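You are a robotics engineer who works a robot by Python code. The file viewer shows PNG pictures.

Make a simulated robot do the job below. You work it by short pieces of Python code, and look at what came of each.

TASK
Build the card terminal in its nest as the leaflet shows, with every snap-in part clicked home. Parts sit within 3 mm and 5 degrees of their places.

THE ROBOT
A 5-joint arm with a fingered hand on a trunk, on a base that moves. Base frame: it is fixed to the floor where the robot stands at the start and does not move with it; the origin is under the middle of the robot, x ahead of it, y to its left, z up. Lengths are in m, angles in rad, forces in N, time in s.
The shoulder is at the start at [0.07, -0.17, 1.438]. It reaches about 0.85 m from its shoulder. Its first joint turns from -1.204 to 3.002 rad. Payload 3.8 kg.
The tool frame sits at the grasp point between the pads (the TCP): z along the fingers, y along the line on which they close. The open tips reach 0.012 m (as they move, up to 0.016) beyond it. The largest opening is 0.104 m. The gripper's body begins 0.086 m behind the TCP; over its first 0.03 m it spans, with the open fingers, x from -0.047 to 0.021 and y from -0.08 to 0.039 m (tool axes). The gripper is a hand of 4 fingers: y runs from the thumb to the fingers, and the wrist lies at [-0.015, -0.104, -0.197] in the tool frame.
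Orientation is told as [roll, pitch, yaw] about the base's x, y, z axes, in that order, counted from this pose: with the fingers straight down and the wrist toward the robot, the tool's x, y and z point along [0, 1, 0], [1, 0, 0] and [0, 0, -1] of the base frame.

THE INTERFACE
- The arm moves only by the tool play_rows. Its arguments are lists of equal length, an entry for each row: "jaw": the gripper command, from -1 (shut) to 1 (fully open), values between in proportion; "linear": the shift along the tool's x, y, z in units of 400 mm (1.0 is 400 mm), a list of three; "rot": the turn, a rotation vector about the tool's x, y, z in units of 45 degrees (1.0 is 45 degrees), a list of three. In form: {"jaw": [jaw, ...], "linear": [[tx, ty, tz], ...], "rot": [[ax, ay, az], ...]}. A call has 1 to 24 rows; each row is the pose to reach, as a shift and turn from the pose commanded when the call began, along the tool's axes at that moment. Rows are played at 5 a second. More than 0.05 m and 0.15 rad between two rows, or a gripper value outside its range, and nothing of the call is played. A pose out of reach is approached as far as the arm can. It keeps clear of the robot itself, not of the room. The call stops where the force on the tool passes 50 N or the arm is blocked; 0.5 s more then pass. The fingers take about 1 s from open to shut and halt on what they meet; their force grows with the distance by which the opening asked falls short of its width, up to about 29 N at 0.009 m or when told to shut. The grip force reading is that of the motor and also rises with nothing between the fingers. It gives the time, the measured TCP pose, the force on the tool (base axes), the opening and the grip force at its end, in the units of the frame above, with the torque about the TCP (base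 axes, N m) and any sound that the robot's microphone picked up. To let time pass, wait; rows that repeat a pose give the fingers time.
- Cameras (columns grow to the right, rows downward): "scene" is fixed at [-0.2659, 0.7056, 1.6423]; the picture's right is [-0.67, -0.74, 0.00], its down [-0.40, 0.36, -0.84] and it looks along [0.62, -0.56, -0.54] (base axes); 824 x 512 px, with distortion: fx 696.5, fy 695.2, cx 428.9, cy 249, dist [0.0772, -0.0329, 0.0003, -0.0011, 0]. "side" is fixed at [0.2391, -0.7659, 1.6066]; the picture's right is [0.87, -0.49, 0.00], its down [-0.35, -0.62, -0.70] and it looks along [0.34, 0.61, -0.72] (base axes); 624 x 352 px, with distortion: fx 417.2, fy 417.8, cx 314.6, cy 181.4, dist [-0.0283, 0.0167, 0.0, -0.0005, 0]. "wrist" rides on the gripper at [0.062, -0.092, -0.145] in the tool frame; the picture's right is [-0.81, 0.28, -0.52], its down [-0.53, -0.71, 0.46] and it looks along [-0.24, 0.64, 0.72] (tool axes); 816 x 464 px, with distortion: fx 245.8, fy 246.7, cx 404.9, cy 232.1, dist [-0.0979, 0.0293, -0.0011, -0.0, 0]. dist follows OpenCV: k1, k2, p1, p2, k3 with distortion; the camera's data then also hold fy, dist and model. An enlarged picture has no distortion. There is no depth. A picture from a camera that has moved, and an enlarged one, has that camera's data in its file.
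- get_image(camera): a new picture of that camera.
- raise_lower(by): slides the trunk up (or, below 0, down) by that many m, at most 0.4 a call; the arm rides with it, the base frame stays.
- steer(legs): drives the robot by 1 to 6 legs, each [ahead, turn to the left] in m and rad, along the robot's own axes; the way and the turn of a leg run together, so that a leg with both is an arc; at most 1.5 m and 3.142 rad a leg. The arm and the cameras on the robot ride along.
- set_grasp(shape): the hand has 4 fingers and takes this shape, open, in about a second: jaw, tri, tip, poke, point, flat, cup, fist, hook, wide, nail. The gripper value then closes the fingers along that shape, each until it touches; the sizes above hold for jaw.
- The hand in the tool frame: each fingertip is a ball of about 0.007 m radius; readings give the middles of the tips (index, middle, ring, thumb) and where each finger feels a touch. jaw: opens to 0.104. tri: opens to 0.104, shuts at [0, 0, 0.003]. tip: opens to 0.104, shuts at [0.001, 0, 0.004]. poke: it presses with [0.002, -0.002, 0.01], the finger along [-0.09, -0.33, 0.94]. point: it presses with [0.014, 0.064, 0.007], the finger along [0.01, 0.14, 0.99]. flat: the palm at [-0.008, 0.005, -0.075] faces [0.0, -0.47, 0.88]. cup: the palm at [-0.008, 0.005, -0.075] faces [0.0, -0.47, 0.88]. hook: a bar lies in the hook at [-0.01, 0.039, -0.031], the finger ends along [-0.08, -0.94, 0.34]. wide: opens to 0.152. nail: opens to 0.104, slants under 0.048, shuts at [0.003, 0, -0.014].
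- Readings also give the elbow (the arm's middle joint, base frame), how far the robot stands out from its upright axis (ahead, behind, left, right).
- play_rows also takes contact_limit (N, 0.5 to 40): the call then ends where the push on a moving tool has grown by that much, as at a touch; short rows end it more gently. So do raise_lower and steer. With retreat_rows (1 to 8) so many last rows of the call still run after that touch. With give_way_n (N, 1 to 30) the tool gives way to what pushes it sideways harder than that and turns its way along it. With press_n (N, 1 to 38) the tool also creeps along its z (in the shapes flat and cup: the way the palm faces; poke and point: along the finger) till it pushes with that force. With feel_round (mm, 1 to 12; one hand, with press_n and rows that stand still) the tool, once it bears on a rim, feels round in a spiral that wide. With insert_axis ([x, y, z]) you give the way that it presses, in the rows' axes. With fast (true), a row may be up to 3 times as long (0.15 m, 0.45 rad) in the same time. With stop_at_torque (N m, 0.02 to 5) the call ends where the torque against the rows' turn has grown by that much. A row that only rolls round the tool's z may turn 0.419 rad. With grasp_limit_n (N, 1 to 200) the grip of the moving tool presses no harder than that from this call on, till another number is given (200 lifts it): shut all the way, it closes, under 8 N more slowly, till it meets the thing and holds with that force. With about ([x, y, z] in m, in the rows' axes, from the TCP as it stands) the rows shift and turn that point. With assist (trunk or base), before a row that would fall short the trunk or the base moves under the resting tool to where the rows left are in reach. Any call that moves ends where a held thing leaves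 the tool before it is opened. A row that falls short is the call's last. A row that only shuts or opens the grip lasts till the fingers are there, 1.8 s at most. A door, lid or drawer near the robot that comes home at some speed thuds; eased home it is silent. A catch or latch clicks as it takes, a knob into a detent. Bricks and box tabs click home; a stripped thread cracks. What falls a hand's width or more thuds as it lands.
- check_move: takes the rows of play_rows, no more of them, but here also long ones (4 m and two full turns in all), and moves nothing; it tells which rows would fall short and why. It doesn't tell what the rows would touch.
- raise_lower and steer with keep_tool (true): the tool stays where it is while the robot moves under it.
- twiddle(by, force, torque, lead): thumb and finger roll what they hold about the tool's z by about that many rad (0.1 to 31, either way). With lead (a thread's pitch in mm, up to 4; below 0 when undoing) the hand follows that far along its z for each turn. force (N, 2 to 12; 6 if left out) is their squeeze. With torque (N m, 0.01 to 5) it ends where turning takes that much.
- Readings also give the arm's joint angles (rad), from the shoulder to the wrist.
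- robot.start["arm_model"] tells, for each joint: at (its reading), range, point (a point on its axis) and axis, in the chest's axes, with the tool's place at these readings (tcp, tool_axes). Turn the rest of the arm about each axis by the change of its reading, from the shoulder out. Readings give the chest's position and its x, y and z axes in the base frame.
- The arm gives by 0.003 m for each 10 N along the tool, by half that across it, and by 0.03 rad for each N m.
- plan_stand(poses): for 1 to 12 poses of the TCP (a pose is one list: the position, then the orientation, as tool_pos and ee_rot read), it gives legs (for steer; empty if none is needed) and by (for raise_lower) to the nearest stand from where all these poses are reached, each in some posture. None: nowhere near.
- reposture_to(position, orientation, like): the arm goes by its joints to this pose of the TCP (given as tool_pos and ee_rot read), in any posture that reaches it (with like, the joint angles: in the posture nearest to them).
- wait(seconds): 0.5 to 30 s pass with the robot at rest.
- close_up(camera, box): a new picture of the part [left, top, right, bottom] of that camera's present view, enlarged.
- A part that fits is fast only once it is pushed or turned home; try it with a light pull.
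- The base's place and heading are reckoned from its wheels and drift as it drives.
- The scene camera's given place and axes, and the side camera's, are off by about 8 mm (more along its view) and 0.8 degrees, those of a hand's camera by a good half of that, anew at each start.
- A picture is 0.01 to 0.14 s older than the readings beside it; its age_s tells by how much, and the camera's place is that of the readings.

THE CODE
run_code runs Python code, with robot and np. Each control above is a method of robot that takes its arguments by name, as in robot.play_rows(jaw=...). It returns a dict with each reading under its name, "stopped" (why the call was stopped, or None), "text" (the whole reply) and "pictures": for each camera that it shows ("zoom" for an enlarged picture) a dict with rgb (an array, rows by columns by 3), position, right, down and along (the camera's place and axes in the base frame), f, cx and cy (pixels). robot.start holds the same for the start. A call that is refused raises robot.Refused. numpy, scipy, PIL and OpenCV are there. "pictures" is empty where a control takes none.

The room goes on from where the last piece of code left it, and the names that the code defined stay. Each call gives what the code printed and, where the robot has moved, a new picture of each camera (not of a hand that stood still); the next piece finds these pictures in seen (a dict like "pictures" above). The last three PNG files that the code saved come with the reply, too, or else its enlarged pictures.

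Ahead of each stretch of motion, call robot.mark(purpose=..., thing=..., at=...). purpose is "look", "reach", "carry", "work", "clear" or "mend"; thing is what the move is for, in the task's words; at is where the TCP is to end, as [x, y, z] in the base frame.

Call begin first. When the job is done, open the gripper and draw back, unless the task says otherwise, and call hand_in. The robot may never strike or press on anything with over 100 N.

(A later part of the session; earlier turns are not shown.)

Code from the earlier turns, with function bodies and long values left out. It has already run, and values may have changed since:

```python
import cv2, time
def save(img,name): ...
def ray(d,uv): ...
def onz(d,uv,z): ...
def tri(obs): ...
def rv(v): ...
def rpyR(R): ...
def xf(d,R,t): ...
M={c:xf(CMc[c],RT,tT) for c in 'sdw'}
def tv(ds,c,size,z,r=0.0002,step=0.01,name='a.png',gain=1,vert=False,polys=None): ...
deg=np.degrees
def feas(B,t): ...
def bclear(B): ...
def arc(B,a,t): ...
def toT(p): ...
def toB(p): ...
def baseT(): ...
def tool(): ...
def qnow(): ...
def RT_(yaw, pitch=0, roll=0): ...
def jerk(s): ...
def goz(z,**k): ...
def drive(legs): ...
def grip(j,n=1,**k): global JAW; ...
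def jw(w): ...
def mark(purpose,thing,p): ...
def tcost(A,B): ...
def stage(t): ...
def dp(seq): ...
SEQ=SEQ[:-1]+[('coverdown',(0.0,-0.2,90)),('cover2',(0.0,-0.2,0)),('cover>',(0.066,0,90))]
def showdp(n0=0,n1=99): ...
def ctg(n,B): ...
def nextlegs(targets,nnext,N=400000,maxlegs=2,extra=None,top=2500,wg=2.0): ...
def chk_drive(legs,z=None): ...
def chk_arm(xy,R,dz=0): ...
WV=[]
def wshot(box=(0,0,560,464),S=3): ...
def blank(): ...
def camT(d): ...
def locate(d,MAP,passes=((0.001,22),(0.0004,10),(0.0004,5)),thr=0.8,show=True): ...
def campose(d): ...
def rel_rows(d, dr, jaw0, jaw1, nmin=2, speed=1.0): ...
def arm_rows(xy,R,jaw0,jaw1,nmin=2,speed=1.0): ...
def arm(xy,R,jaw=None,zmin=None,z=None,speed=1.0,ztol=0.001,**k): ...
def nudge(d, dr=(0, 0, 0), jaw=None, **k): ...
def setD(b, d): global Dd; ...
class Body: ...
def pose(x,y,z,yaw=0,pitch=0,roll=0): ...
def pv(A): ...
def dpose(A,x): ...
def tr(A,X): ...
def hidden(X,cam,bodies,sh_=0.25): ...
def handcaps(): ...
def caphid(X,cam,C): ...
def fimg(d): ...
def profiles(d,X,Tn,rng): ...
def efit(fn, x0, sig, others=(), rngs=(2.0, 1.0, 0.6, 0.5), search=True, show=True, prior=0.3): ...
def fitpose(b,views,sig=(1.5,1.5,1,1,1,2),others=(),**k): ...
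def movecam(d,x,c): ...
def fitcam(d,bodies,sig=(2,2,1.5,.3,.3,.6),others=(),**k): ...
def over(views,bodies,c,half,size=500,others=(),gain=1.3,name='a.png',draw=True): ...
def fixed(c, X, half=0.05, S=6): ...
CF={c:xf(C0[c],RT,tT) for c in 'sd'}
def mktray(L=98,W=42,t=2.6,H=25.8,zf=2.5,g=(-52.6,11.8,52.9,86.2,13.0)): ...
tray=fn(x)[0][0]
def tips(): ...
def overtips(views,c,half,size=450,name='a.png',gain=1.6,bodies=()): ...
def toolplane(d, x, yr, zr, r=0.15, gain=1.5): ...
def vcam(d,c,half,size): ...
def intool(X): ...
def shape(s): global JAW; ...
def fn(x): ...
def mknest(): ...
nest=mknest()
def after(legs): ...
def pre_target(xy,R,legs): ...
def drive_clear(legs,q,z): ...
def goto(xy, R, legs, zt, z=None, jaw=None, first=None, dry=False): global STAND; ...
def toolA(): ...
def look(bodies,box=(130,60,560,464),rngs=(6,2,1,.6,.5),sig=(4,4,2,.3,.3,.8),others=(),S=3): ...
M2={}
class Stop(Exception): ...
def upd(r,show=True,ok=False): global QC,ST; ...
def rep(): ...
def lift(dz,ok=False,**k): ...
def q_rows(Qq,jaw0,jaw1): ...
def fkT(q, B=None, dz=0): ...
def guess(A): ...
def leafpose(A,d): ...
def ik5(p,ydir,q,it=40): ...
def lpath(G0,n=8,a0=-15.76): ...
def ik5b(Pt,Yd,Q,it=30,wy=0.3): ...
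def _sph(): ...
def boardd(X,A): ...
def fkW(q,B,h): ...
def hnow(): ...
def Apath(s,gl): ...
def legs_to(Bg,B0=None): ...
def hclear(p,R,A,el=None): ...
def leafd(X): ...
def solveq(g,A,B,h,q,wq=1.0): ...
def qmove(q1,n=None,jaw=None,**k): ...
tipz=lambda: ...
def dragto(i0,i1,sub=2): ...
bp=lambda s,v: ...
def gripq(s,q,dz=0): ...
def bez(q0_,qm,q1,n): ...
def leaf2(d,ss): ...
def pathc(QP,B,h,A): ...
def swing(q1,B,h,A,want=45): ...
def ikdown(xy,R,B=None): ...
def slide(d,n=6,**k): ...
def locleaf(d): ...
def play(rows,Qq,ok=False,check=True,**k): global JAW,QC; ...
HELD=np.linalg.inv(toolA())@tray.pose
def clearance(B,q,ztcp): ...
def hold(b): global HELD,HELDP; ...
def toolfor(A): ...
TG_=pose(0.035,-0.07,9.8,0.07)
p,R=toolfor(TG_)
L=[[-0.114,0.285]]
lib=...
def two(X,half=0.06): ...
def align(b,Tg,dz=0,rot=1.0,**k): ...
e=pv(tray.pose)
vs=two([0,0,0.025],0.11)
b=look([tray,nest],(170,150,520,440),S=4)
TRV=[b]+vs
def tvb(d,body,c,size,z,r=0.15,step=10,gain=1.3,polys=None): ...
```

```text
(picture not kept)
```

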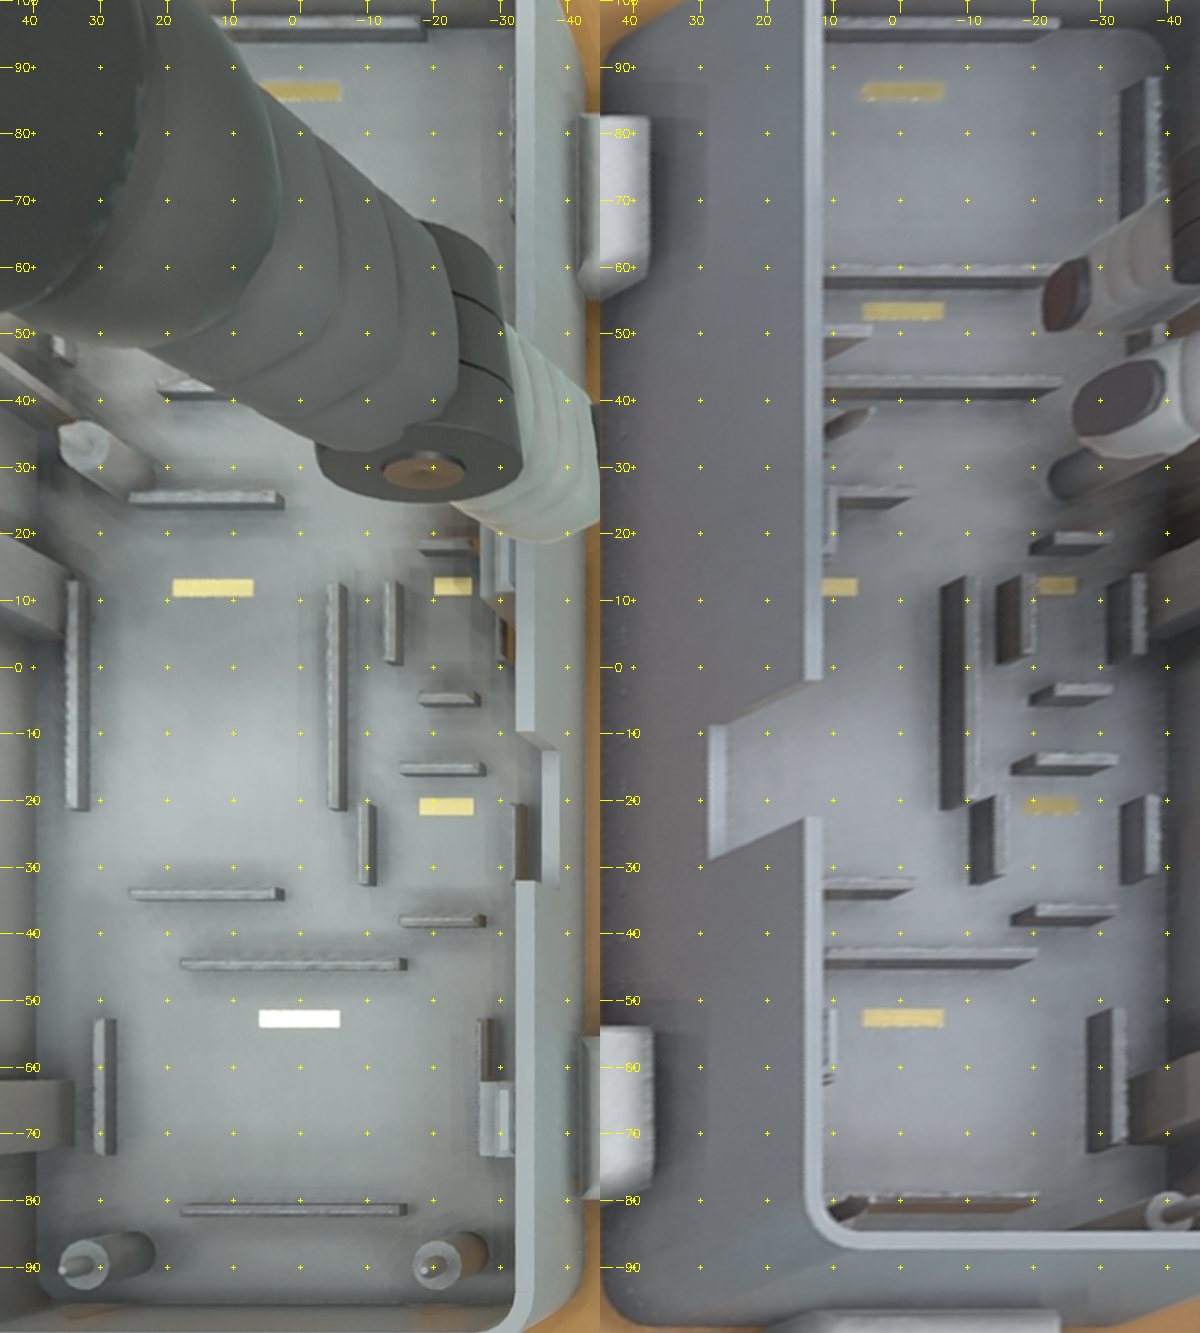

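```python
blank()
def mkbat(L=28,W=18,H=10,l0=-26,l1=8,lw=16):
    b=Body('battery');b.box(-L,L,-W,W,0,H,c=2,vert=False);b.rect(l0,l1,-lw,lw,H+.05,0.5);return b
def fn(x):
    b=mkbat(*x[3:]);b.pose=pose(x[0],x[1],-0.2,x[2]);return [b],[M['s'],M['d']]
x=efit(fn,[-34.5,-381,84.5,28,18,10,-27,8,16],[1]*9,rngs=(2,1.2,.8,.5));print(x);bat=fn(x)[0][0]
def mkrd(L=17,W=27,H=7,a=-9,b_=16,w=24.5,c0=-16,c1=-10.3):
    b=Body('reader');b.box(-L,L,-W,W,0,H,c=1);b.rect(a,b_,-w,w,H+.2,0.5);b.rect(c0,c1,-w,w,H+.1,0.5);return b
def fn(x):
    b=mkrd(*x[3:]);b.pose=pose(x[0],x[1],-0.2,x[2]);return [b],[M['s'],M['d'],WV[0]['loc']]
x=efit(fn,[117.6,143,0,17,27,7,-8.7,16,24.4,-15.5,-10],[.7]*11,rngs=(1.5,1,.6,.5),search=False);print(x);rd=fn(x)[0][0]
save(np.hstack([over([M['s'],M['d']],[bat],bat.pose[:3,3]+[0,0,5],40,350,name=None),over([M['s'],M['d']],[rd],rd.pose[:3,3]+[0,0,5],40,350,name=None)]),'a.png')
L=nextlegs([(-0.0345,-0.381,84.5)],3,maxlegs=3)
```

```text
fit [((256, 231), 'inl 181', '0.06'), ((256, 256), 'inl 251', '0.02')] sd [0.05 0.05 0.12 0.05 0.04 0.08 0.1  0.11 0.05]
[ -34.0341 -380.8046   84.7294   27.8087   17.7052   10.7663  -26.0637    9.072    16.0788]
fit [((346, 256), 'inl 242', '0.03'), ((346, 295), 'inl 243', '0.06'), ((346, 141), 'inl 120', '0.09')] sd [0.08 0.05 0.1  0.04 0.09 0.1  0.08 0.08 0.1  0.08 0.08]
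[117.806  143.1264  -0.0996  17.1681  27.016    6.3005  -7.4445  17.0116  24.4236 -14.4316  -9.0099]
(np.float64(148.0), [[-0.247, -0.029]], array([-0.597, -0.167, 52.036]), array([ 0.18, -0.58]))
(np.float64(149.7), [[-0.064, -0.104], [-0.187, 0.047]], array([-0.61 , -0.16 , 50.487]), array([ 0.2 , -0.58]))
(np.float64(151.4), [[-0.014, 0.023], [-0.177, -0.229], [-0.038, 0.107]], array([-0.6  , -0.14 , 48.015]), array([ 0.2 , -0.58]))
at 128 s; pictures: z.png, a.png
```

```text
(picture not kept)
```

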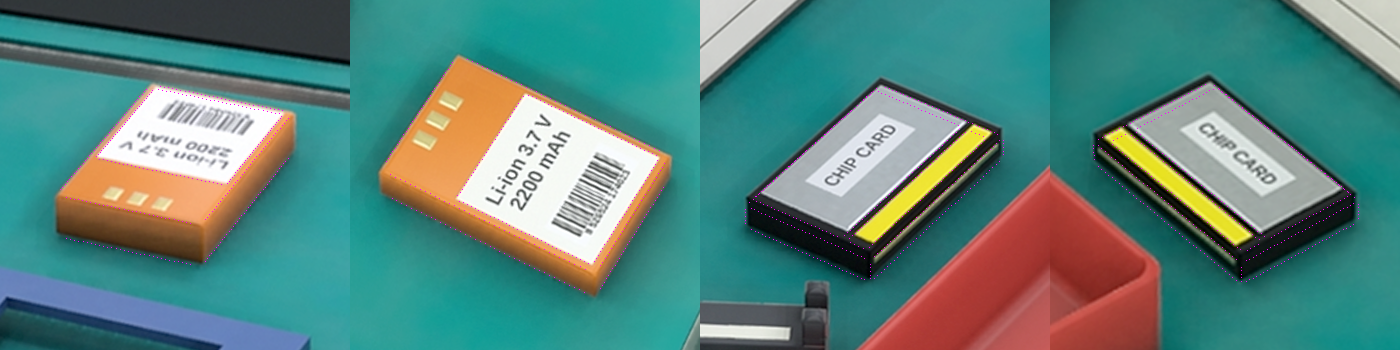

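```python
blank()
mark('reach','battery',[-0.034,-0.381,0.011])
shape('tip')
L=[[-0.235,-0.03]]
goto([-0.034,-0.3808],RT_(84.7),L,0.065,z=0.04,jaw=jw(0.068))
b=look([bat],(250,170,480,400),S=4,others=[]);rep();print(ST['fingertips'])
vs=two(tool()[0],0.06)
save(np.hstack([overtips([b]+vs,tool()[0]*1e3-[0,0,8],55,450,None,bodies=[bat])]),'a.png')
```

```text
t=129.2 tcp [ 3.1  1.2 87.7] rpy [ 0.34 -4.35 90.16] F [0.3, -1.0, 0.3] w 0.0993 gf 0.0  
[[-0.0003, 0.058, 0.0023], [-0.009, -0.0027, -0.0459], [-0.0247, -0.007, -0.0558], [0.0005, -0.0589, 0.0016]]
clear arm-first 0.098 drive-first 0.150 pre 0.000 z end 0.092 rows 7 q [-1.09  1.32  1.11  0.8   0.83] via [ 0.11 -0.18]
base [-0.59   -0.1562] 51.9 None
t=134.6 tcp [ -31.8 -380.2   39.4] rpy [ 0.11 -0.17 84.78] F [-0.3, -0.8, -0.5] w 0.0689 gf 0.1  
fit [((214, 213), 'inl 213', '0.04')] sd [0.16 0.16 0.36 0.28 0.32 0.16]
cam moved [-0.25 -1.93 -1.04  0.47 -0.16 -0.01]
tcp moved by [-0.25 -1.93 -1.04] turn [ 0.47 -0.16 -0.01]
t=134.6 tcp [ -32.  -382.1   38.3] rpy [ 0.11 -0.17 84.76] F [-0.3, -0.8, -0.5] w 0.0689 gf 0.1  
[[0.0004, 0.0418, 0.0037], [-0.0088, -0.0034, -0.0484], [-0.0249, -0.0068, -0.0555], [0.0004, -0.0412, 0.003]]
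at 135 s; pictures: scene, wrist, side, z.png, a.png
```

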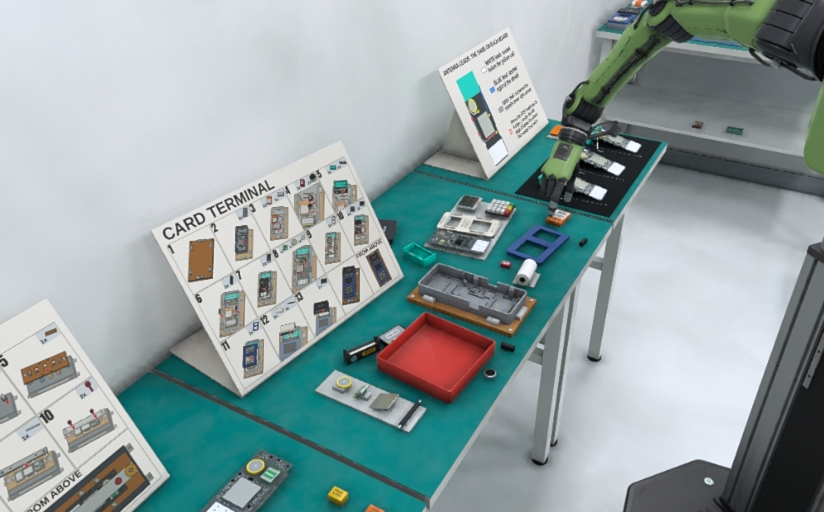

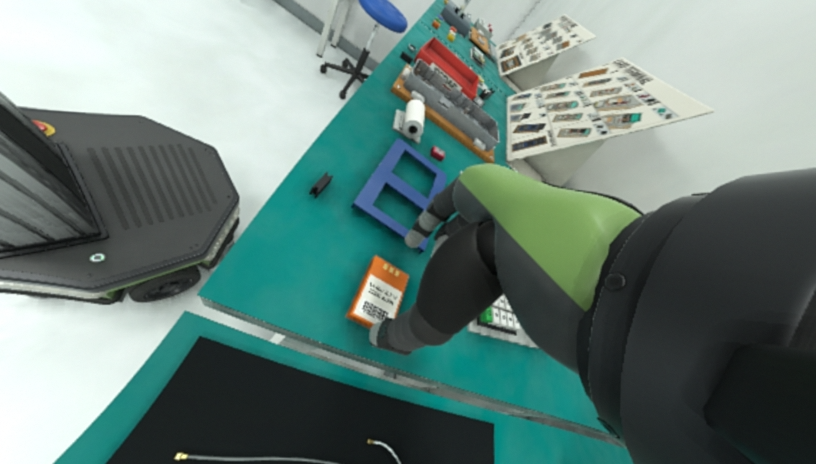

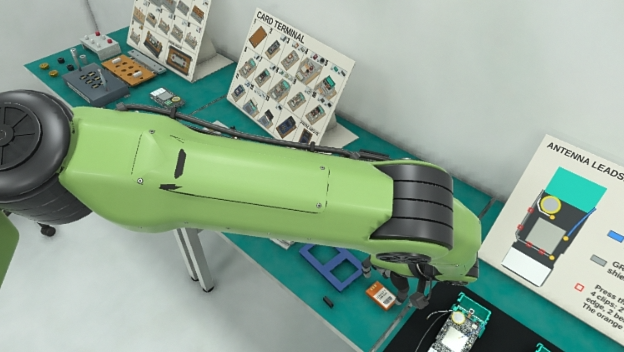

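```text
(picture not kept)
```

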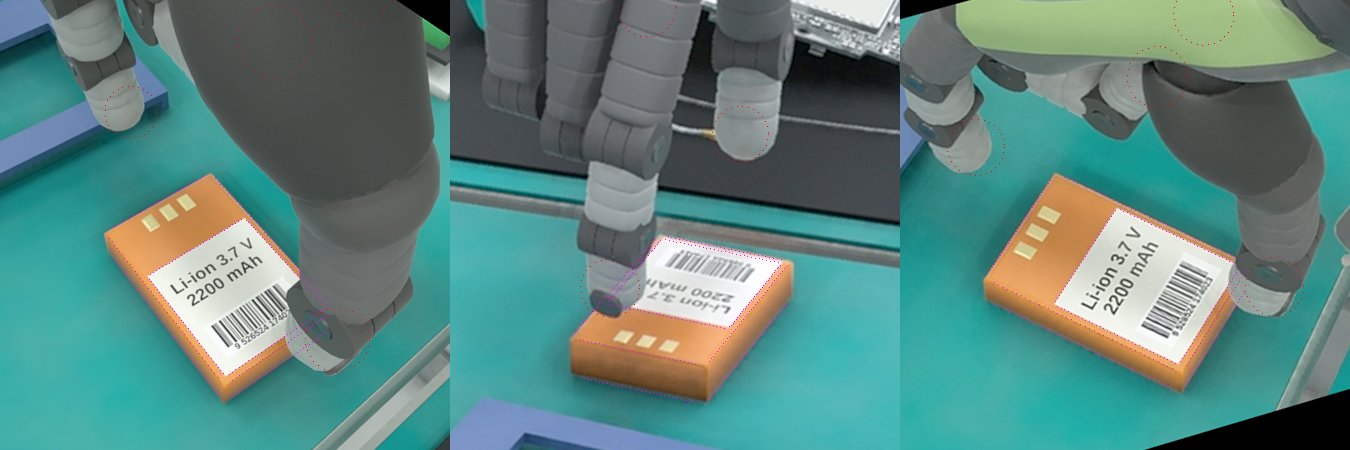

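```python
blank()
def toz(x,y,z,dr=(0,0,0),**k):
    p=tool()[0]*1e3;nudge([x-p[0],y-p[1],z-p[2]],dr,**k)
toz(-34.1,-381.5,11.8)
grip(-1,1,grasp_limit_n=7);print(ST['fingertips'][::3],ST.get('touch'))
lift(0.01);print(ST['fingertips'][::3],ST.get('touch'))
bat.pose[2,3]+=10;vs=two(tool()[0],0.05)
fitpose(bat,vs,sig=(1.5,2,2,3,3,3),rngs=(4,1.5,.8,.5))
b=look([bat],(250,170,480,400),S=4,sig=(1,1,1,.2,.2,.2),rngs=(3,1,.6,.5));hold(bat);print(pv(HELD))
save(np.hstack([overtips([b]+vs,tool()[0]*1e3,50,400,None,bodies=[bat])]),'a.png')
```

```text
t=136.2 tcp [ -35.5 -381.1   12.5] rpy [ 0.   -0.17 84.65] F [0.2, -0.5, -0.4] w 0.0689 gf 0.0  
t=137.7 tcp [ -35.6 -381.1   12.3] rpy [ 0.11 -0.17 84.65] F [-1.0, -0.5, 0.4] w 0.0508 gf 6.9  {'mean force': [0.12, 0.0, 0.06]}
[[0.0, 0.0309, 0.0046], [0.0, -0.035, 0.0028]] [[0.0003, 0.0269, 0.0052], None, None, [0.0004, -0.0287, 0.0056]]
t=138.6 tcp [ -34.2 -380.5   21.1] rpy [ 0.23 -0.29 84.76] F [-0.1, -0.2, 0.1] w 0.0501 gf 6.6  
[[0.0, 0.0309, 0.0046], [0.0, -0.035, 0.0028]] [[0.0003, 0.0266, 0.0049], None, None, [0.0004, -0.0292, 0.0049]]
fit [((163, 156), 'inl 125', '0.10'), ((195, 182), 'inl 173', '0.05')] sd [0.08 0.08 0.1  0.24 0.28 0.18]
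battery [ -33.35 -380.01    9.72   85.04    0.43    0.02]
fit [((169, 143), 'inl 137', '0.06')] sd [0.21 0.28 0.55 0.3  0.29 0.18]
cam moved [-0.9   0.82  0.96  0.12 -0.26 -0.09]
tcp moved by [-0.9   0.82  0.96] turn [ 0.12 -0.26 -0.09]
[ -1.86  -0.19  12.36  89.63  -0.71 179.79]
at 139 s; pictures: scene, wrist, side, z.png, a.png
```

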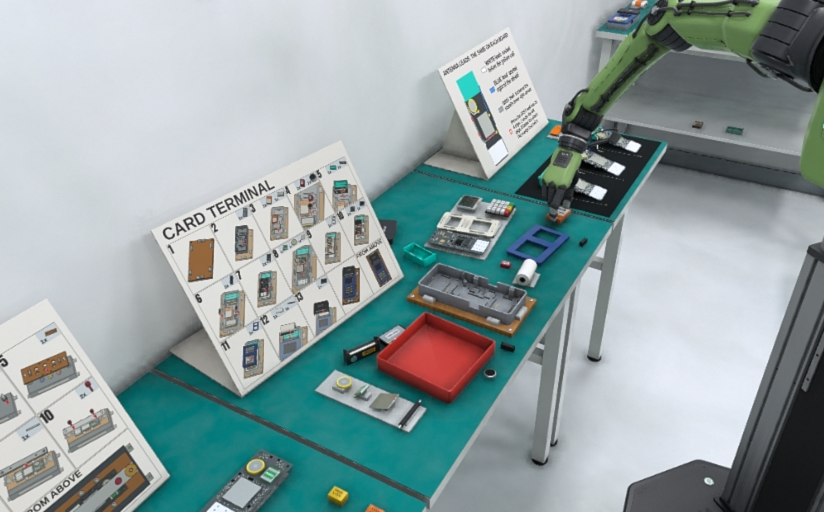

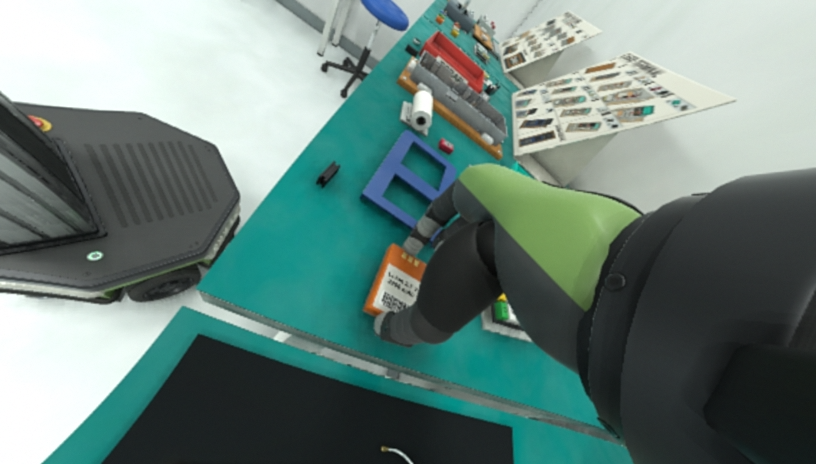

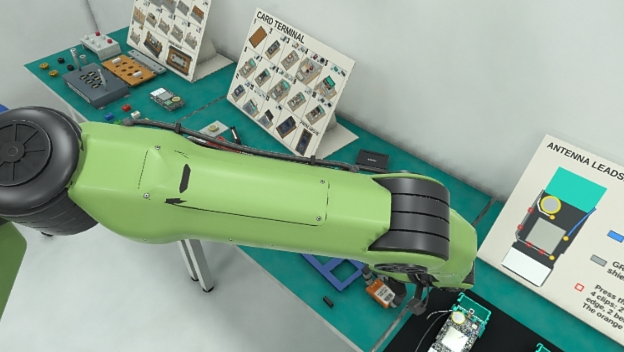

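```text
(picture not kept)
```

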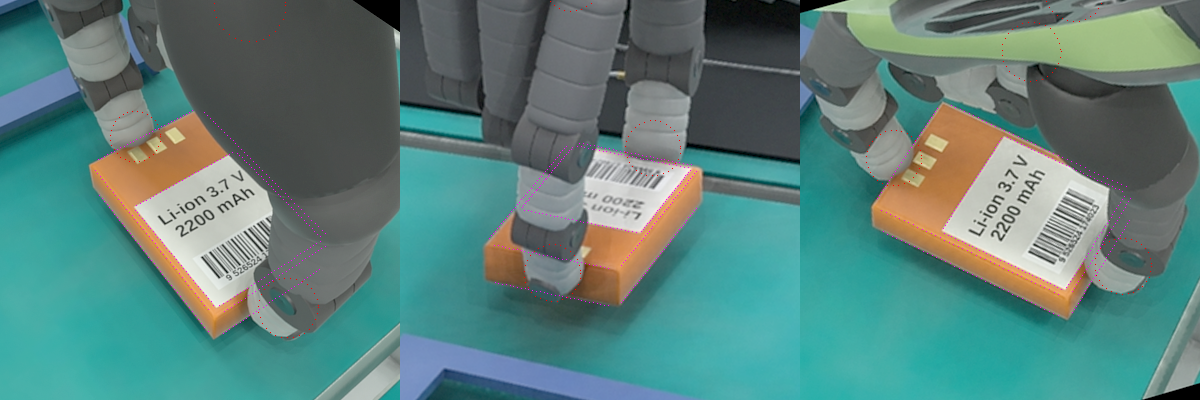

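```python
blank()
def intray(x,y,z,yaw=0): return tray.pose@pose(x,y,z,yaw)
SEQ[4]=('reader',(0.087,0.16,-15));SEQ[12]=('printer',(0.10,0.23,60))
S_,V_,nx_=dp(SEQ);showdp(3,12)
TG_=intray(-4.6,13.05,2.6);p,R=toolfor(TG_);print(p,deg(rpyR(R)))
L=nextlegs([(p[0],p[1],0)],4,maxlegs=3)
goto(p[:2],R,L,0.07,dry=True)
vs=two([0.09,0.19,0.01],0.07)
tv(vs,(0.09,0.19),(0.1,0.17),0.007,0.00025,0.01,'a.png',gain=1.6)
```

```text
3 bat> [-0.4   0.56] 10 cost 11.1 rel [ 0.29 -0.61]
4 reader [-0.4   0.56] 10 cost 0.0 rel [ 0.41 -0.48]
5 reader> [-0.6   0.28] 20 cost 9.1 rel [ 0.41 -0.45]
6 switch [-0.6   0.28] 20 cost 0.0 rel [ 0.41 -0.6 ]
7 switch> [-0.6   0.28] 20 cost 0.0 rel [ 0.47 -0.49]
8 spk [-0.6   0.28] 20 cost 0.0 rel [ 0.41 -0.27]
9 spk> [-0.52  0.28] 5 cost 2.3 rel [ 0.46 -0.34]
10 cradle [-0.42  0.3 ] 30 cost 2.6 rel [ 0.31 -0.62]
11 cradle> [-0.5   0.26] 20 cost 2.1 rel [ 0.44 -0.44]
[-0.0048  0.0151  0.0249] [ 0.1938 -0.6638 -0.4958]
(np.float64(154.2), [[0.351, 0.995], [0.228, 0.031], [0.133, -1.527]], array([-0.564,  0.502, 23.189]), array([ 0.32, -0.67]))
(np.float64(159.5), [[0.539, 0.847], [0.031, -1.647]], array([-0.448,  0.374,  6.002]), array([ 0.4, -0.4]))
clear arm-first -0.013 drive-first 0.063 pre 0.048 z end 0.125 rows 10 q [-0.95  1.52  1.2   0.12  1.86] via [ 0.13 -0.31]
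at 139 s; pictures: z.png, a.png
```

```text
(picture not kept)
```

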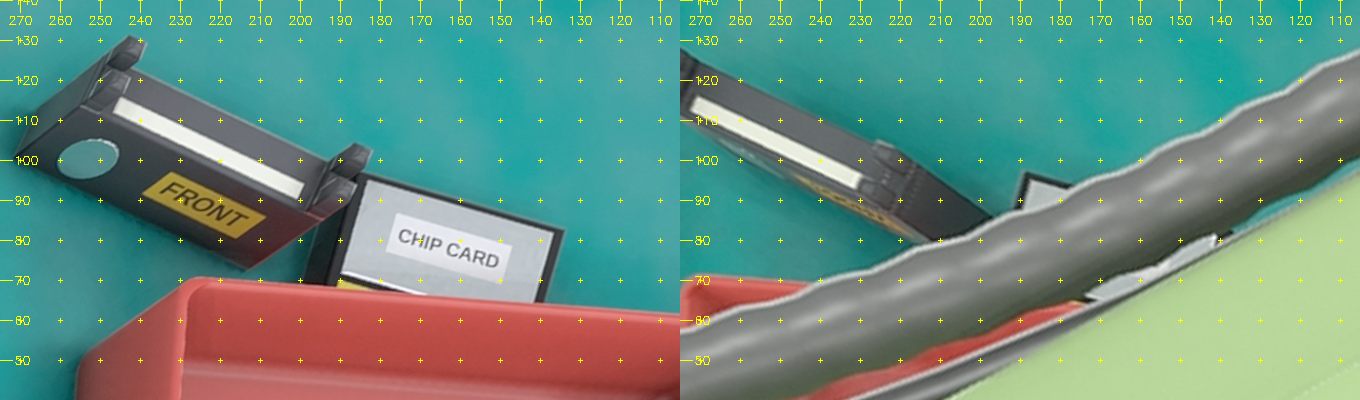

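```python
blank()
def mkrd(L=17,W=27,H=7,hp=7.7,a=-8.5,b_=16,w=24.5,c0=-15.5,c1=-10):
    b=Body('reader');b.box(-L,L,-W,W,0,H,c=1);b.rect(a,b_,-w,w,hp,0.5);b.rect(c0,c1,-w,w,H+.1,0.5);b.rect(-0.3,9.7,-15,15,hp+.05,.5);return b
def fn(x):
    b=mkrd(*x[3:]);b.pose=pose(x[0],x[1],-0.2,x[2]);return [b],[M['s'],M['d'],WV[0]['loc'],WV[1]['loc']]
x=efit(fn,[117.7,143.1,-0.1,17,27,7,7.8,-8.2,16,24.4,-15.2,-9.7],[.3]*3+[.05,.05]+[.4]*7,rngs=(.7,.6,.5),search=False);print(x);rd=fn(x)[0][0];RDP=x[3:]
def mkpr(L=7,W=33,H=22,He=31):
    b=Body('printer');b.box(-L,L,-W,W,0,H,c=1,top=False);b.rect(-L,L,-W+6,W-6,H,0,'xX');b.rect(-4,-0.5,-25,25,H+.1,.3)
    for s in(1,-1):
        b.seg((-L,s*W,H),(-L,s*W,He-2));b.seg((L,s*W,H),(L,s*W,He-2))
    return b
d_=WV[1]['loc'];im1=over([M['s'],M['d'],d_],[rd],(113,218,15),42,420,name=None,gain=2.2)
wv=[w for w in WV if 'loc' in w]
rd.pose=pose(74,165,-.2,-16);binb=Body('bin');binb.occ(-75,75,-75,75,0,32);binb.pose=pose(-22,181,0,-5)
fitpose(rd,[vs[0],M2['d'],M2['s']],sig=(3,3,.05,.05,.05,3),rngs=(6,2,1,.6),others=[binb])
im2=over([vs[0],M2['d'],M2['s']],[rd],(88,200,12),60,420,name=None,gain=2.0,others=[binb])
save(np.vstack([im1,im2]),'a.png')
```

```text
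fit [((394, 293), 'inl 261', '0.04'), ((394, 340), 'inl 267', '0.09'), ((394, 235), 'inl 105', '0.26'), ((394, 338), 'inl 92', '0.42')] sd [0.07 0.06 0.1  0.04 0.06 0.08 0.11 0.09 0.09 0.13 0.09 0.08]
[117.8153 143.1238  -0.1671  17.0775  26.9952   6.3267   8.2085  -8.5977  15.7318  24.3521 -14.4628  -9.0377]
fit [((191, 142), 'inl 98', '0.16'), ((220, 193), 'inl 92', '0.62'), ((191, 185), 'inl 55', '0.50')] sd [0.07 0.11 0.08 0.08 0.09 0.28]
reader [ 73.96 164.67  -0.18 -15.65  -0.01   0.01]
at 139 s; pictures: z.png, a.png
```

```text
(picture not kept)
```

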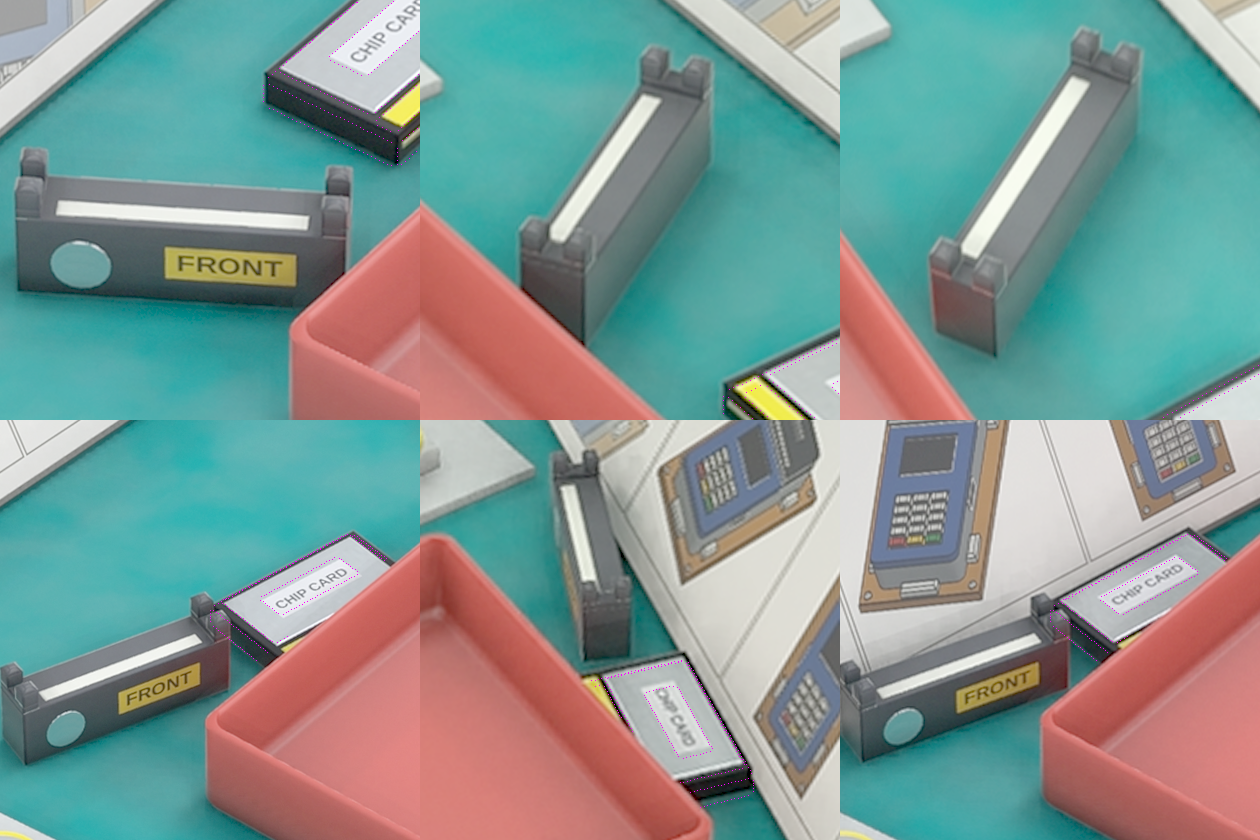

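```python
blank()
Prd=rd.pose.copy()
def fn(x):
    b=mkrd(*x[3:]);b.pose=pose(x[0],x[1],-0.2,x[2]);return [b],[M['s'],M['d']]
x=efit(fn,[117.7,143.1,-0.1,17,27,8,8.25,-8.6,15.7,24.4,-15.5,-10],[.3]*3+[.05,.05]+[.3]*7,rngs=(.6,.5,.5),search=False);print(x);rd=fn(x)[0][0];rd.pose=Prd
def mkpr(L=7,W=33,H=22,s0=-4,s1=-0.5,sw=25,l0=-23,l1=3,z0=7,z1=16,cy=20,cz=10,cr=6,He=29):
    b=Body('printer');b.box(-L,L,-W,W,0,H,c=1,top=False);b.rect(-L,L,-W+6,W-6,H,0,'xX');b.rect(s0,s1,-sw,sw,H+.1,.3)
    b.seg((-L-.1,l0,z0),(-L-.1,l1,z0));b.seg((-L-.1,l0,z1),(-L-.1,l1,z1));b.seg((-L-.1,l0,z0),(-L-.1,l0,z1));b.seg((-L-.1,l1,z0),(-L-.1,l1,z1))
    for a in np.arange(16)*np.pi/8:
        c=np.array([-L-.6,cy+cr*np.cos(a),cz+cr*np.sin(a)]);t=np.array([0,-np.sin(a),np.cos(a)])*.4;b.seg(c-t,c+t)
    for s in(1,-1):
        for sx in(1,-1): b.seg((sx*L,s*W,H),(sx*L,s*W,He-1));b.occ(sx*2.4,sx*L,s*W,s*(W-4),H,He)
    return b
Vs=[vcam(d,(113,218,15),42,420) for d in (M['s'],M['d'],WV[1]['loc'])]
pts={}
for k,o in [('strip a',[(0,(57,208)),(1,(650,97)),(2,(1081,79))]),('strip b',[(0,(309,223)),(1,(556,240)),(2,(968,258))]),('earLF',[(0,(29,180)),(1,(655,50)),(2,(1086,32))]),('earRB',[(0,(340,170)),(1,(581,232)),(2,(990,260))]),('earRF',[(0,(337,200)),(1,(535,221)),(2,(945,242))]),('botRB',[(1,(585,343)),(2,(996,356))])]:
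    X,e=tri([(Vs[i],(u-420*i,v)) for i,(u,v) in o]);pts[k]=X*1e3;print(k,(X*1e3).round(1),np.round(np.array(e)*1e3,1))
ax=pts['strip a']-pts['strip b'];yw=deg(np.arctan2(ax[1],ax[0]))-90;c=(pts['earLF']+pts['earRB'])/2;A=pose(c[0],c[1],-0.2,yw);Ai=np.linalg.inv(A);print(yw,{k:tr(Ai,v[None])[0].round(1) for k,v in pts.items()})
Vl=xf(Vs[0],Ai[:3,:3],Ai[:3,3]/1e3)
for uv in [(165,248),(296,255),(295,286),(165,278),(81,265),(51,264),(20,290),(20,218)]:
    o,v=ray(Vl,uv);print(((o+v[0]*(-0.007-o[0])/v[0,0])*1e3).round(1),end=' ')
PRA=A
```

```text
fit [((399, 285), 'inl 257', '0.03'), ((399, 348), 'inl 246', '0.11')] sd [0.09 0.07 0.12 0.06 0.08 0.11 0.15 0.1  0.1  0.17 0.1  0.1 ]
[117.678  143.3352  -0.1643  17.0314  26.9759   8.6087   8.3978  -8.6119  15.7576  25.0085 -15.8626 -10.4694]
strip a [134.4 240.3  20. ] [0.1 0.2 0.2]
strip b [ 91.7 213.7  19.7] [0.1 0.4 0.3]
earLF [138.2 244.3  28. ] [0.2 0.2 0.3]
earRB [ 91.3 204.9  28.1] [0.7 0.4 0.5]
earRF [ 86.1 213.   28.2] [0.6 0.2 0.6]
botRB [ 89.3 200.3   3.9] [0. 0.]
-58.070739874463555 {'strip a': array([-3. , 25. , 20.2]), 'strip b': array([ -3. , -25.4,  19.9]), 'earLF': array([-4.3, 30.4, 28.2]), 'earRB': array([  4.3, -30.4,  28.3]), 'earRF': array([ -5.3, -30.5,  28.4]), 'botRB': array([  7.1, -34.4,   4.1])}
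[-7.   3.  14.6] [ -7.  -23.1  14.7] [ -7.  -23.    6.5] [-7.   3.   6.7] [-7.  19.9  9. ] [-7.  25.9  8.8] [-7.  32.2  1.4] [-7.  31.9 20.4]
at 139 s; pictures: z.png
```

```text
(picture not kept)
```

```python
blank()
rd=mkrd(17,27,8,8.4,-8.6,15.75,24.6,-15.6,-10.2);rd.pose=Prd
def fn(x):
    b=mkpr(*x[3:]);b.pose=pose(x[0],x[1],-0.2,x[2]);return [b],[M['s'],M['d'],WV[1]['loc']]
x=efit(fn,[PRA[0,3],PRA[1,3],-58.07,7,33,20,-4.7,-1.3,25,-23,3,6.5,14.6,20,9,6,28.3],[.5]*3+[.05,.05]+[.4]*12,rngs=(1,.7,.5),search=False,others=[binb]);print(x);pr=fn(x)[0][0]
pr.pose=pose(92,232,-.2,-27);fitpose(pr,[vs[0],M2['s'],M2['d']],sig=(3,3,.05,.05,.05,3),rngs=(7,2,1,.6),others=[binb])
fitpose(rd,[vs[0]],sig=(1,1,.05,.05,.05,1),rngs=(2,1,.6),others=[binb,pr])
print(tr(pr.pose,np.array([[7,-33,0],[-7,-33,0.]])),tr(rd.pose,np.array([[17,27,0],[-17,27,0],[17,-27,0],[-17,-27,0.],[13,34,0]])))
over([vs[0],M2['d']],[pr,rd],(88,200,12),60,420,gain=2.0,others=[binb])
tg=[(p[0],p[1],0),(0.087,0.161,74),(0.125,0.15,85),(0.112,0.15,0)]
L=nextlegs(tg,5,maxlegs=3,N=1000000)
```

```text
fit [((306, 269), 'inl 251', '0.04'), ((236, 225), 'inl 179', '0.10'), ((242, 240), 'inl 180', '0.11')] sd [0.05 0.05 0.1  0.04 0.05 0.04 0.06 0.06 0.15 0.17 0.17 0.13 0.13 0.16 0.21 0.12 0.69]
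[114.4662 224.8819 -58.7343   6.8321  32.9811  20.1224  -4.8496  -0.6377  25.0339 -23.0341   3.0909   7.021   15.2203  19.9417   9.543    6.012   28.3   ]
fit [((299, 246), 'inl 127', '0.24'), ((299, 266), 'inl 191', '0.10'), ((295, 294), 'inl 127', '0.30')] sd [0.06 0.09 0.07 0.08 0.08 0.14]
printer [ 97.11 233.28  -0.18 -26.34  -0.01   0.01]
fit [((174, 164), 'inl 106', '0.03')] sd [0.09 0.12 0.09 0.09 0.09 0.29]
reader [ 72.51 165.07  -0.19 -15.99  -0.01   0.02]
[[ 88.7455 200.5975  -0.1837]
 [ 76.1988 206.8087  -0.1852]] [[ 96.2853 186.3376  -0.1735]
 [ 63.6007 195.7034  -0.1798]
 [ 81.4102 134.4268  -0.1913]
 [ 48.7256 143.7926  -0.1976]
 [ 94.3683 194.1686  -0.1719]]
(np.float64(150.3), [[0.278, 0.808], [0.23, -0.085], [0.269, -1.311]], array([-0.403,  0.54 , 18.169]), array([ 0.21, -0.62]))
at 139 s; pictures: z.png, a.png
```

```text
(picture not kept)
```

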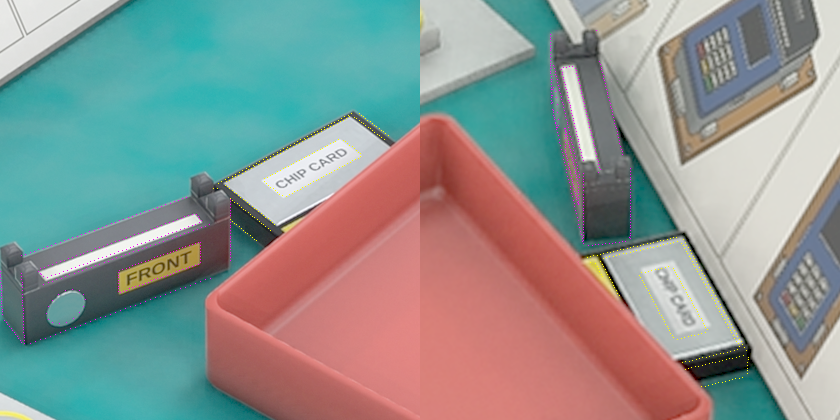

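```python
blank()
for uv in [(75,190),(48,230),(35,178),(10,205)]: print(onz(CF['d'],uv,-0.817+0.03)[0].round(2))
L=[[0.278,0.808],[0.23,-0.085],[0.269,-1.311]]
B=baseT()[None]
for a,t in L:
    for f in (.33,.66,1): print(arc(B,a*f,t*f)[0].round(2),end='')
    B=arc(B,a,t)
print();goto(p[:2],R,L,0.07,dry=True)
for t in tg: print(ikdown(t[:2],RT_(t[2]),B[0]))
```

```text
[-0.18  1.34 -0.79]
[-0.39  1.19 -0.79]
[-0.29  1.59 -0.79]
[-0.45  1.49 -0.79]
[-0.54 -0.08  1.17][-0.52  0.01  1.44][-0.52  0.11  1.71][-0.53  0.18  1.68][-0.54  0.26  1.66][-0.54  0.33  1.63][-0.53  0.42  1.2 ][-0.48  0.49  0.76][-0.4   0.54  0.32]
clear arm-first 0.019 drive-first 0.086 pre 0.090 z end 0.070 rows 10 q [-0.85  1.15  1.17  0.18  1.4 ] via [ 0.03 -0.37]
(array([-0.8683,  1.1689,  1.1862,  0.1796,  1.4175]), np.float64(4.585317695711163e-17), np.float64(0.0907655253904517), np.float64(-0.5313158416174784))
(array([-1.0435,  1.7877,  1.2798,  0.8264,  0.9552]), np.float64(1.3118284832102109e-16), np.float64(0.1133223646208138), np.float64(-0.401268188876841))
(array([-1.0377,  1.9207,  1.0841,  1.1168,  0.916 ]), np.float64(2.115057195616987e-16), np.float64(0.09588321130008183), np.float64(-0.33953024446786406))
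(array([-0.9578,  1.6149,  1.6587, -0.2766,  1.872 ]), np.float64(4.731456048706053e-17), np.float64(0.08099129833384082), np.float64(-0.4456355198515736))
at 139 s; pictures: z.png
```

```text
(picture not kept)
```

```python
blank()
mark('carry','battery',p)
goto(p[:2],R,L,0.07,z=0.056)
b=look([tray,nest],(170,150,520,440),S=4,sig=(8,8,2,.3,.3,1.2),rngs=(16,4,1.5,.6,.5));rep()
bat.pose=toolA()@HELD;vs=two(bat.pose[:3,3]/1e3,0.05)
fitpose(bat,vs+[b],sig=(1.5,1.5,1.5,3,3,3),rngs=(4,1.5,.8,.5));hold(bat);print(pv(HELD),ST.get('touch'))
overtips([b]+vs,tool()[0]*1e3-[0,0,15],65,420,bodies=[bat,tray])
```

```text
clear arm-first 0.019 drive-first 0.086 pre 0.090 z end 0.070 rows 10 q [-0.85  1.15  1.17  0.18  1.4 ] via [ 0.03 -0.37]
base [-0.4097  0.5373] 18.3 None
t=150.8 tcp [-7.2 17.1 55.8] rpy [-0.06 -0.92 -0.58] F [0.4, 0.0, -0.9] w 0.0499 gf 6.5  
fit [((561, 500), 'inl 490', '0.05')] sd [0.06 0.05 0.09 0.07 0.06 0.03]
cam moved [ 5.1   7.6   0.93  0.1  -0.11  0.77]
tcp moved by [5.1  7.6  0.93] turn [ 0.1  -0.11  0.77]
t=150.8 tcp [-2.1 24.7 56.7] rpy [-0.06 -0.92  0.19] F [0.4, 0.0, -0.9] w 0.0499 gf 6.5  
fit [((183, 165), 'inl 112', '0.16'), ((206, 195), 'inl 183', '0.06'), ((207, 143), 'inl 135', '0.04')] sd [0.06 0.05 0.05 0.19 0.19 0.13]
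battery [-0.45 20.42 42.34  0.07 -1.79  1.78]
[  -4.31    1.4    14.42   90.13    0.87 -178.17] [[0.0002, 0.0268, 0.0052], None, None, [0.0014, -0.0305, 0.0069]]
at 151 s; pictures: scene, wrist, side, z.png, a.png
```

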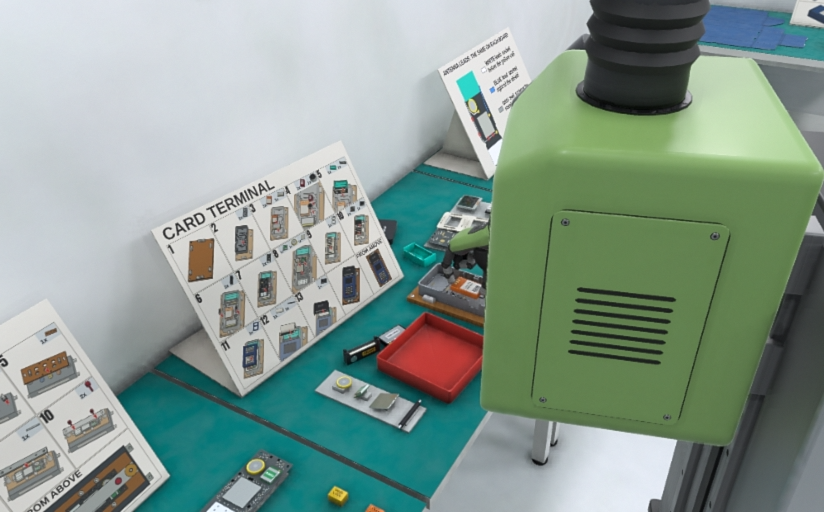

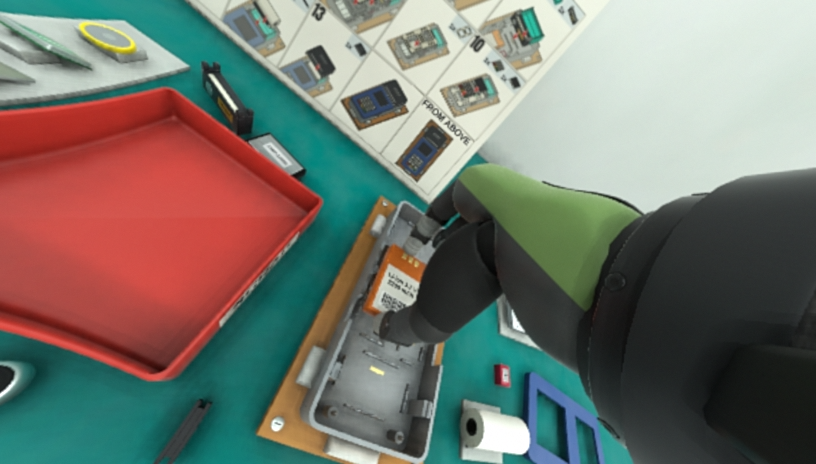

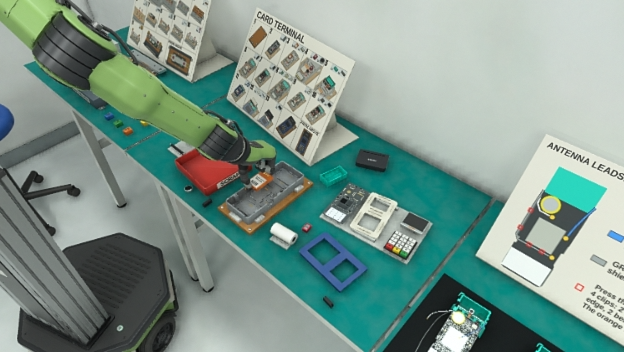

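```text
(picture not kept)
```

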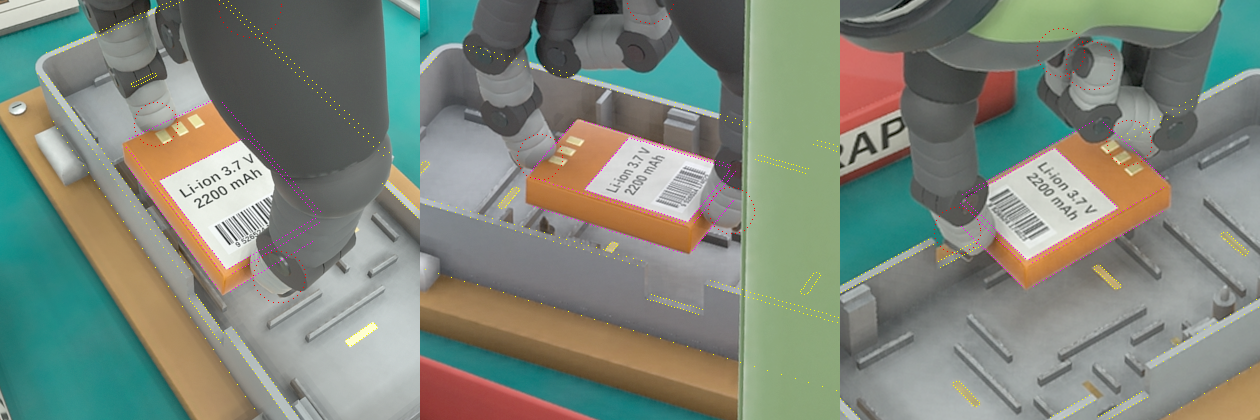

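```python
blank()
lib=r'''
def meas(b,others=(),sig=(1,1,1,2,2,2),rngs=(3,1.2,.7,.5),wrist=True,cams='sd',box=(170,150,520,440),ref=None,half=0.045):
    # pose of b from the wrist (placed on the shell and nest) and the fixed cameras
    vs=[]
    if wrist: vs.append(look(ref or [tray,nest],box,S=4,sig=(1.5,1.5,1.5,.2,.2,.3),rngs=(4,1.5,.6,.5),others=[b]+list(others)))
    vs+=[fixed(c,b.pose[:3,3]/1e3,half) for c in cams]
    fitpose(b,vs,sig=sig,rngs=rngs,others=[tray]+list(others));print('in shell',pv(np.linalg.inv(tray.pose)@b.pose));return vs
def err(b,Tg):
    return np.r_[b.pose[:3,3]-Tg[:3,3],deg(cv2.Rodrigues(b.pose[:3,:3]@Tg[:3,:3].T)[0].ravel())].round(2)
'''
open('lib14.py','w').write(lib);exec(lib)
align(bat,TG_,5.0)
vs=meas(bat);print(err(bat,TG_))
overtips(vs,tool()[0]*1e3-[0,0,5],50,420,bodies=[bat,tray])
```

```text
align by [ -3.9   -6.69 -24.9 ] [-1.8   1.84 -0.22]
t=152.6 tcp [-5.3 16.2 32.5] rpy [-1.89  0.52  0.02] F [0.1, -0.1, -0.1] w 0.0499 gf 6.8  
fit [((555, 547), 'inl 526', '0.04')] sd [0.03 0.03 0.08 0.07 0.06 0.03]
cam moved [-0.12 -0.   -0.5   0.12 -0.19 -0.2 ]
tcp moved by [-0.12 -0.   -0.5 ] turn [ 0.12 -0.19 -0.2 ]
fit [((149, 129), 'inl 125', '0.08'), ((155, 139), 'inl 122', '0.09'), ((192, 183), 'inl 158', '0.04')] sd [0.06 0.06 0.05 0.19 0.19 0.15]
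battery [-5.36 13.05 17.79  0.11  0.   -0.2 ]
in shell [-5.14 12.83  7.86  0.24 -0.04 -0.19]
[-0.54 -0.22  5.26 -0.19 -0.04  0.24]
at 153 s; pictures: scene, wrist, side, z.png, a.png
```

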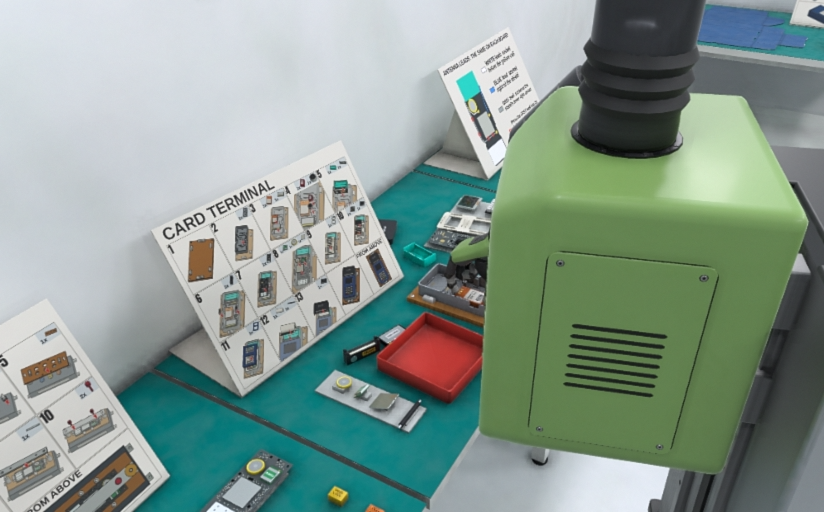

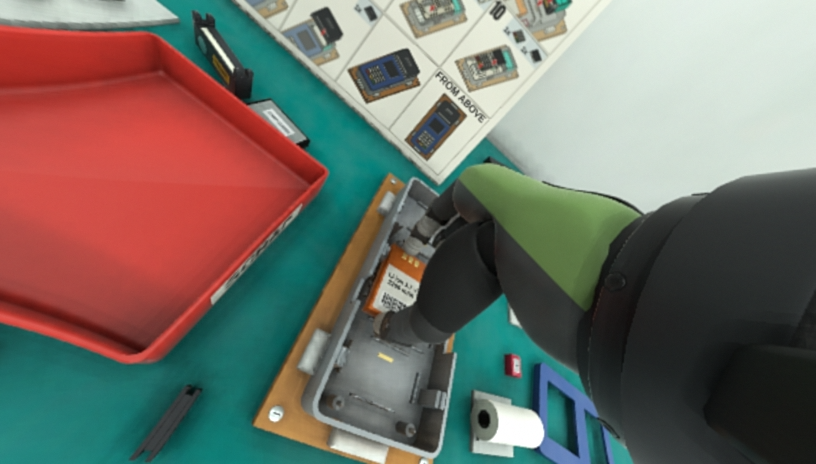

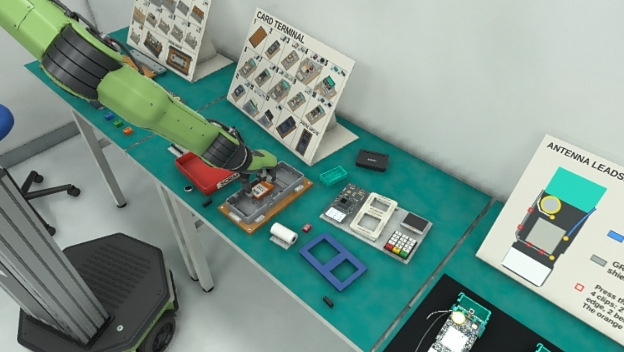

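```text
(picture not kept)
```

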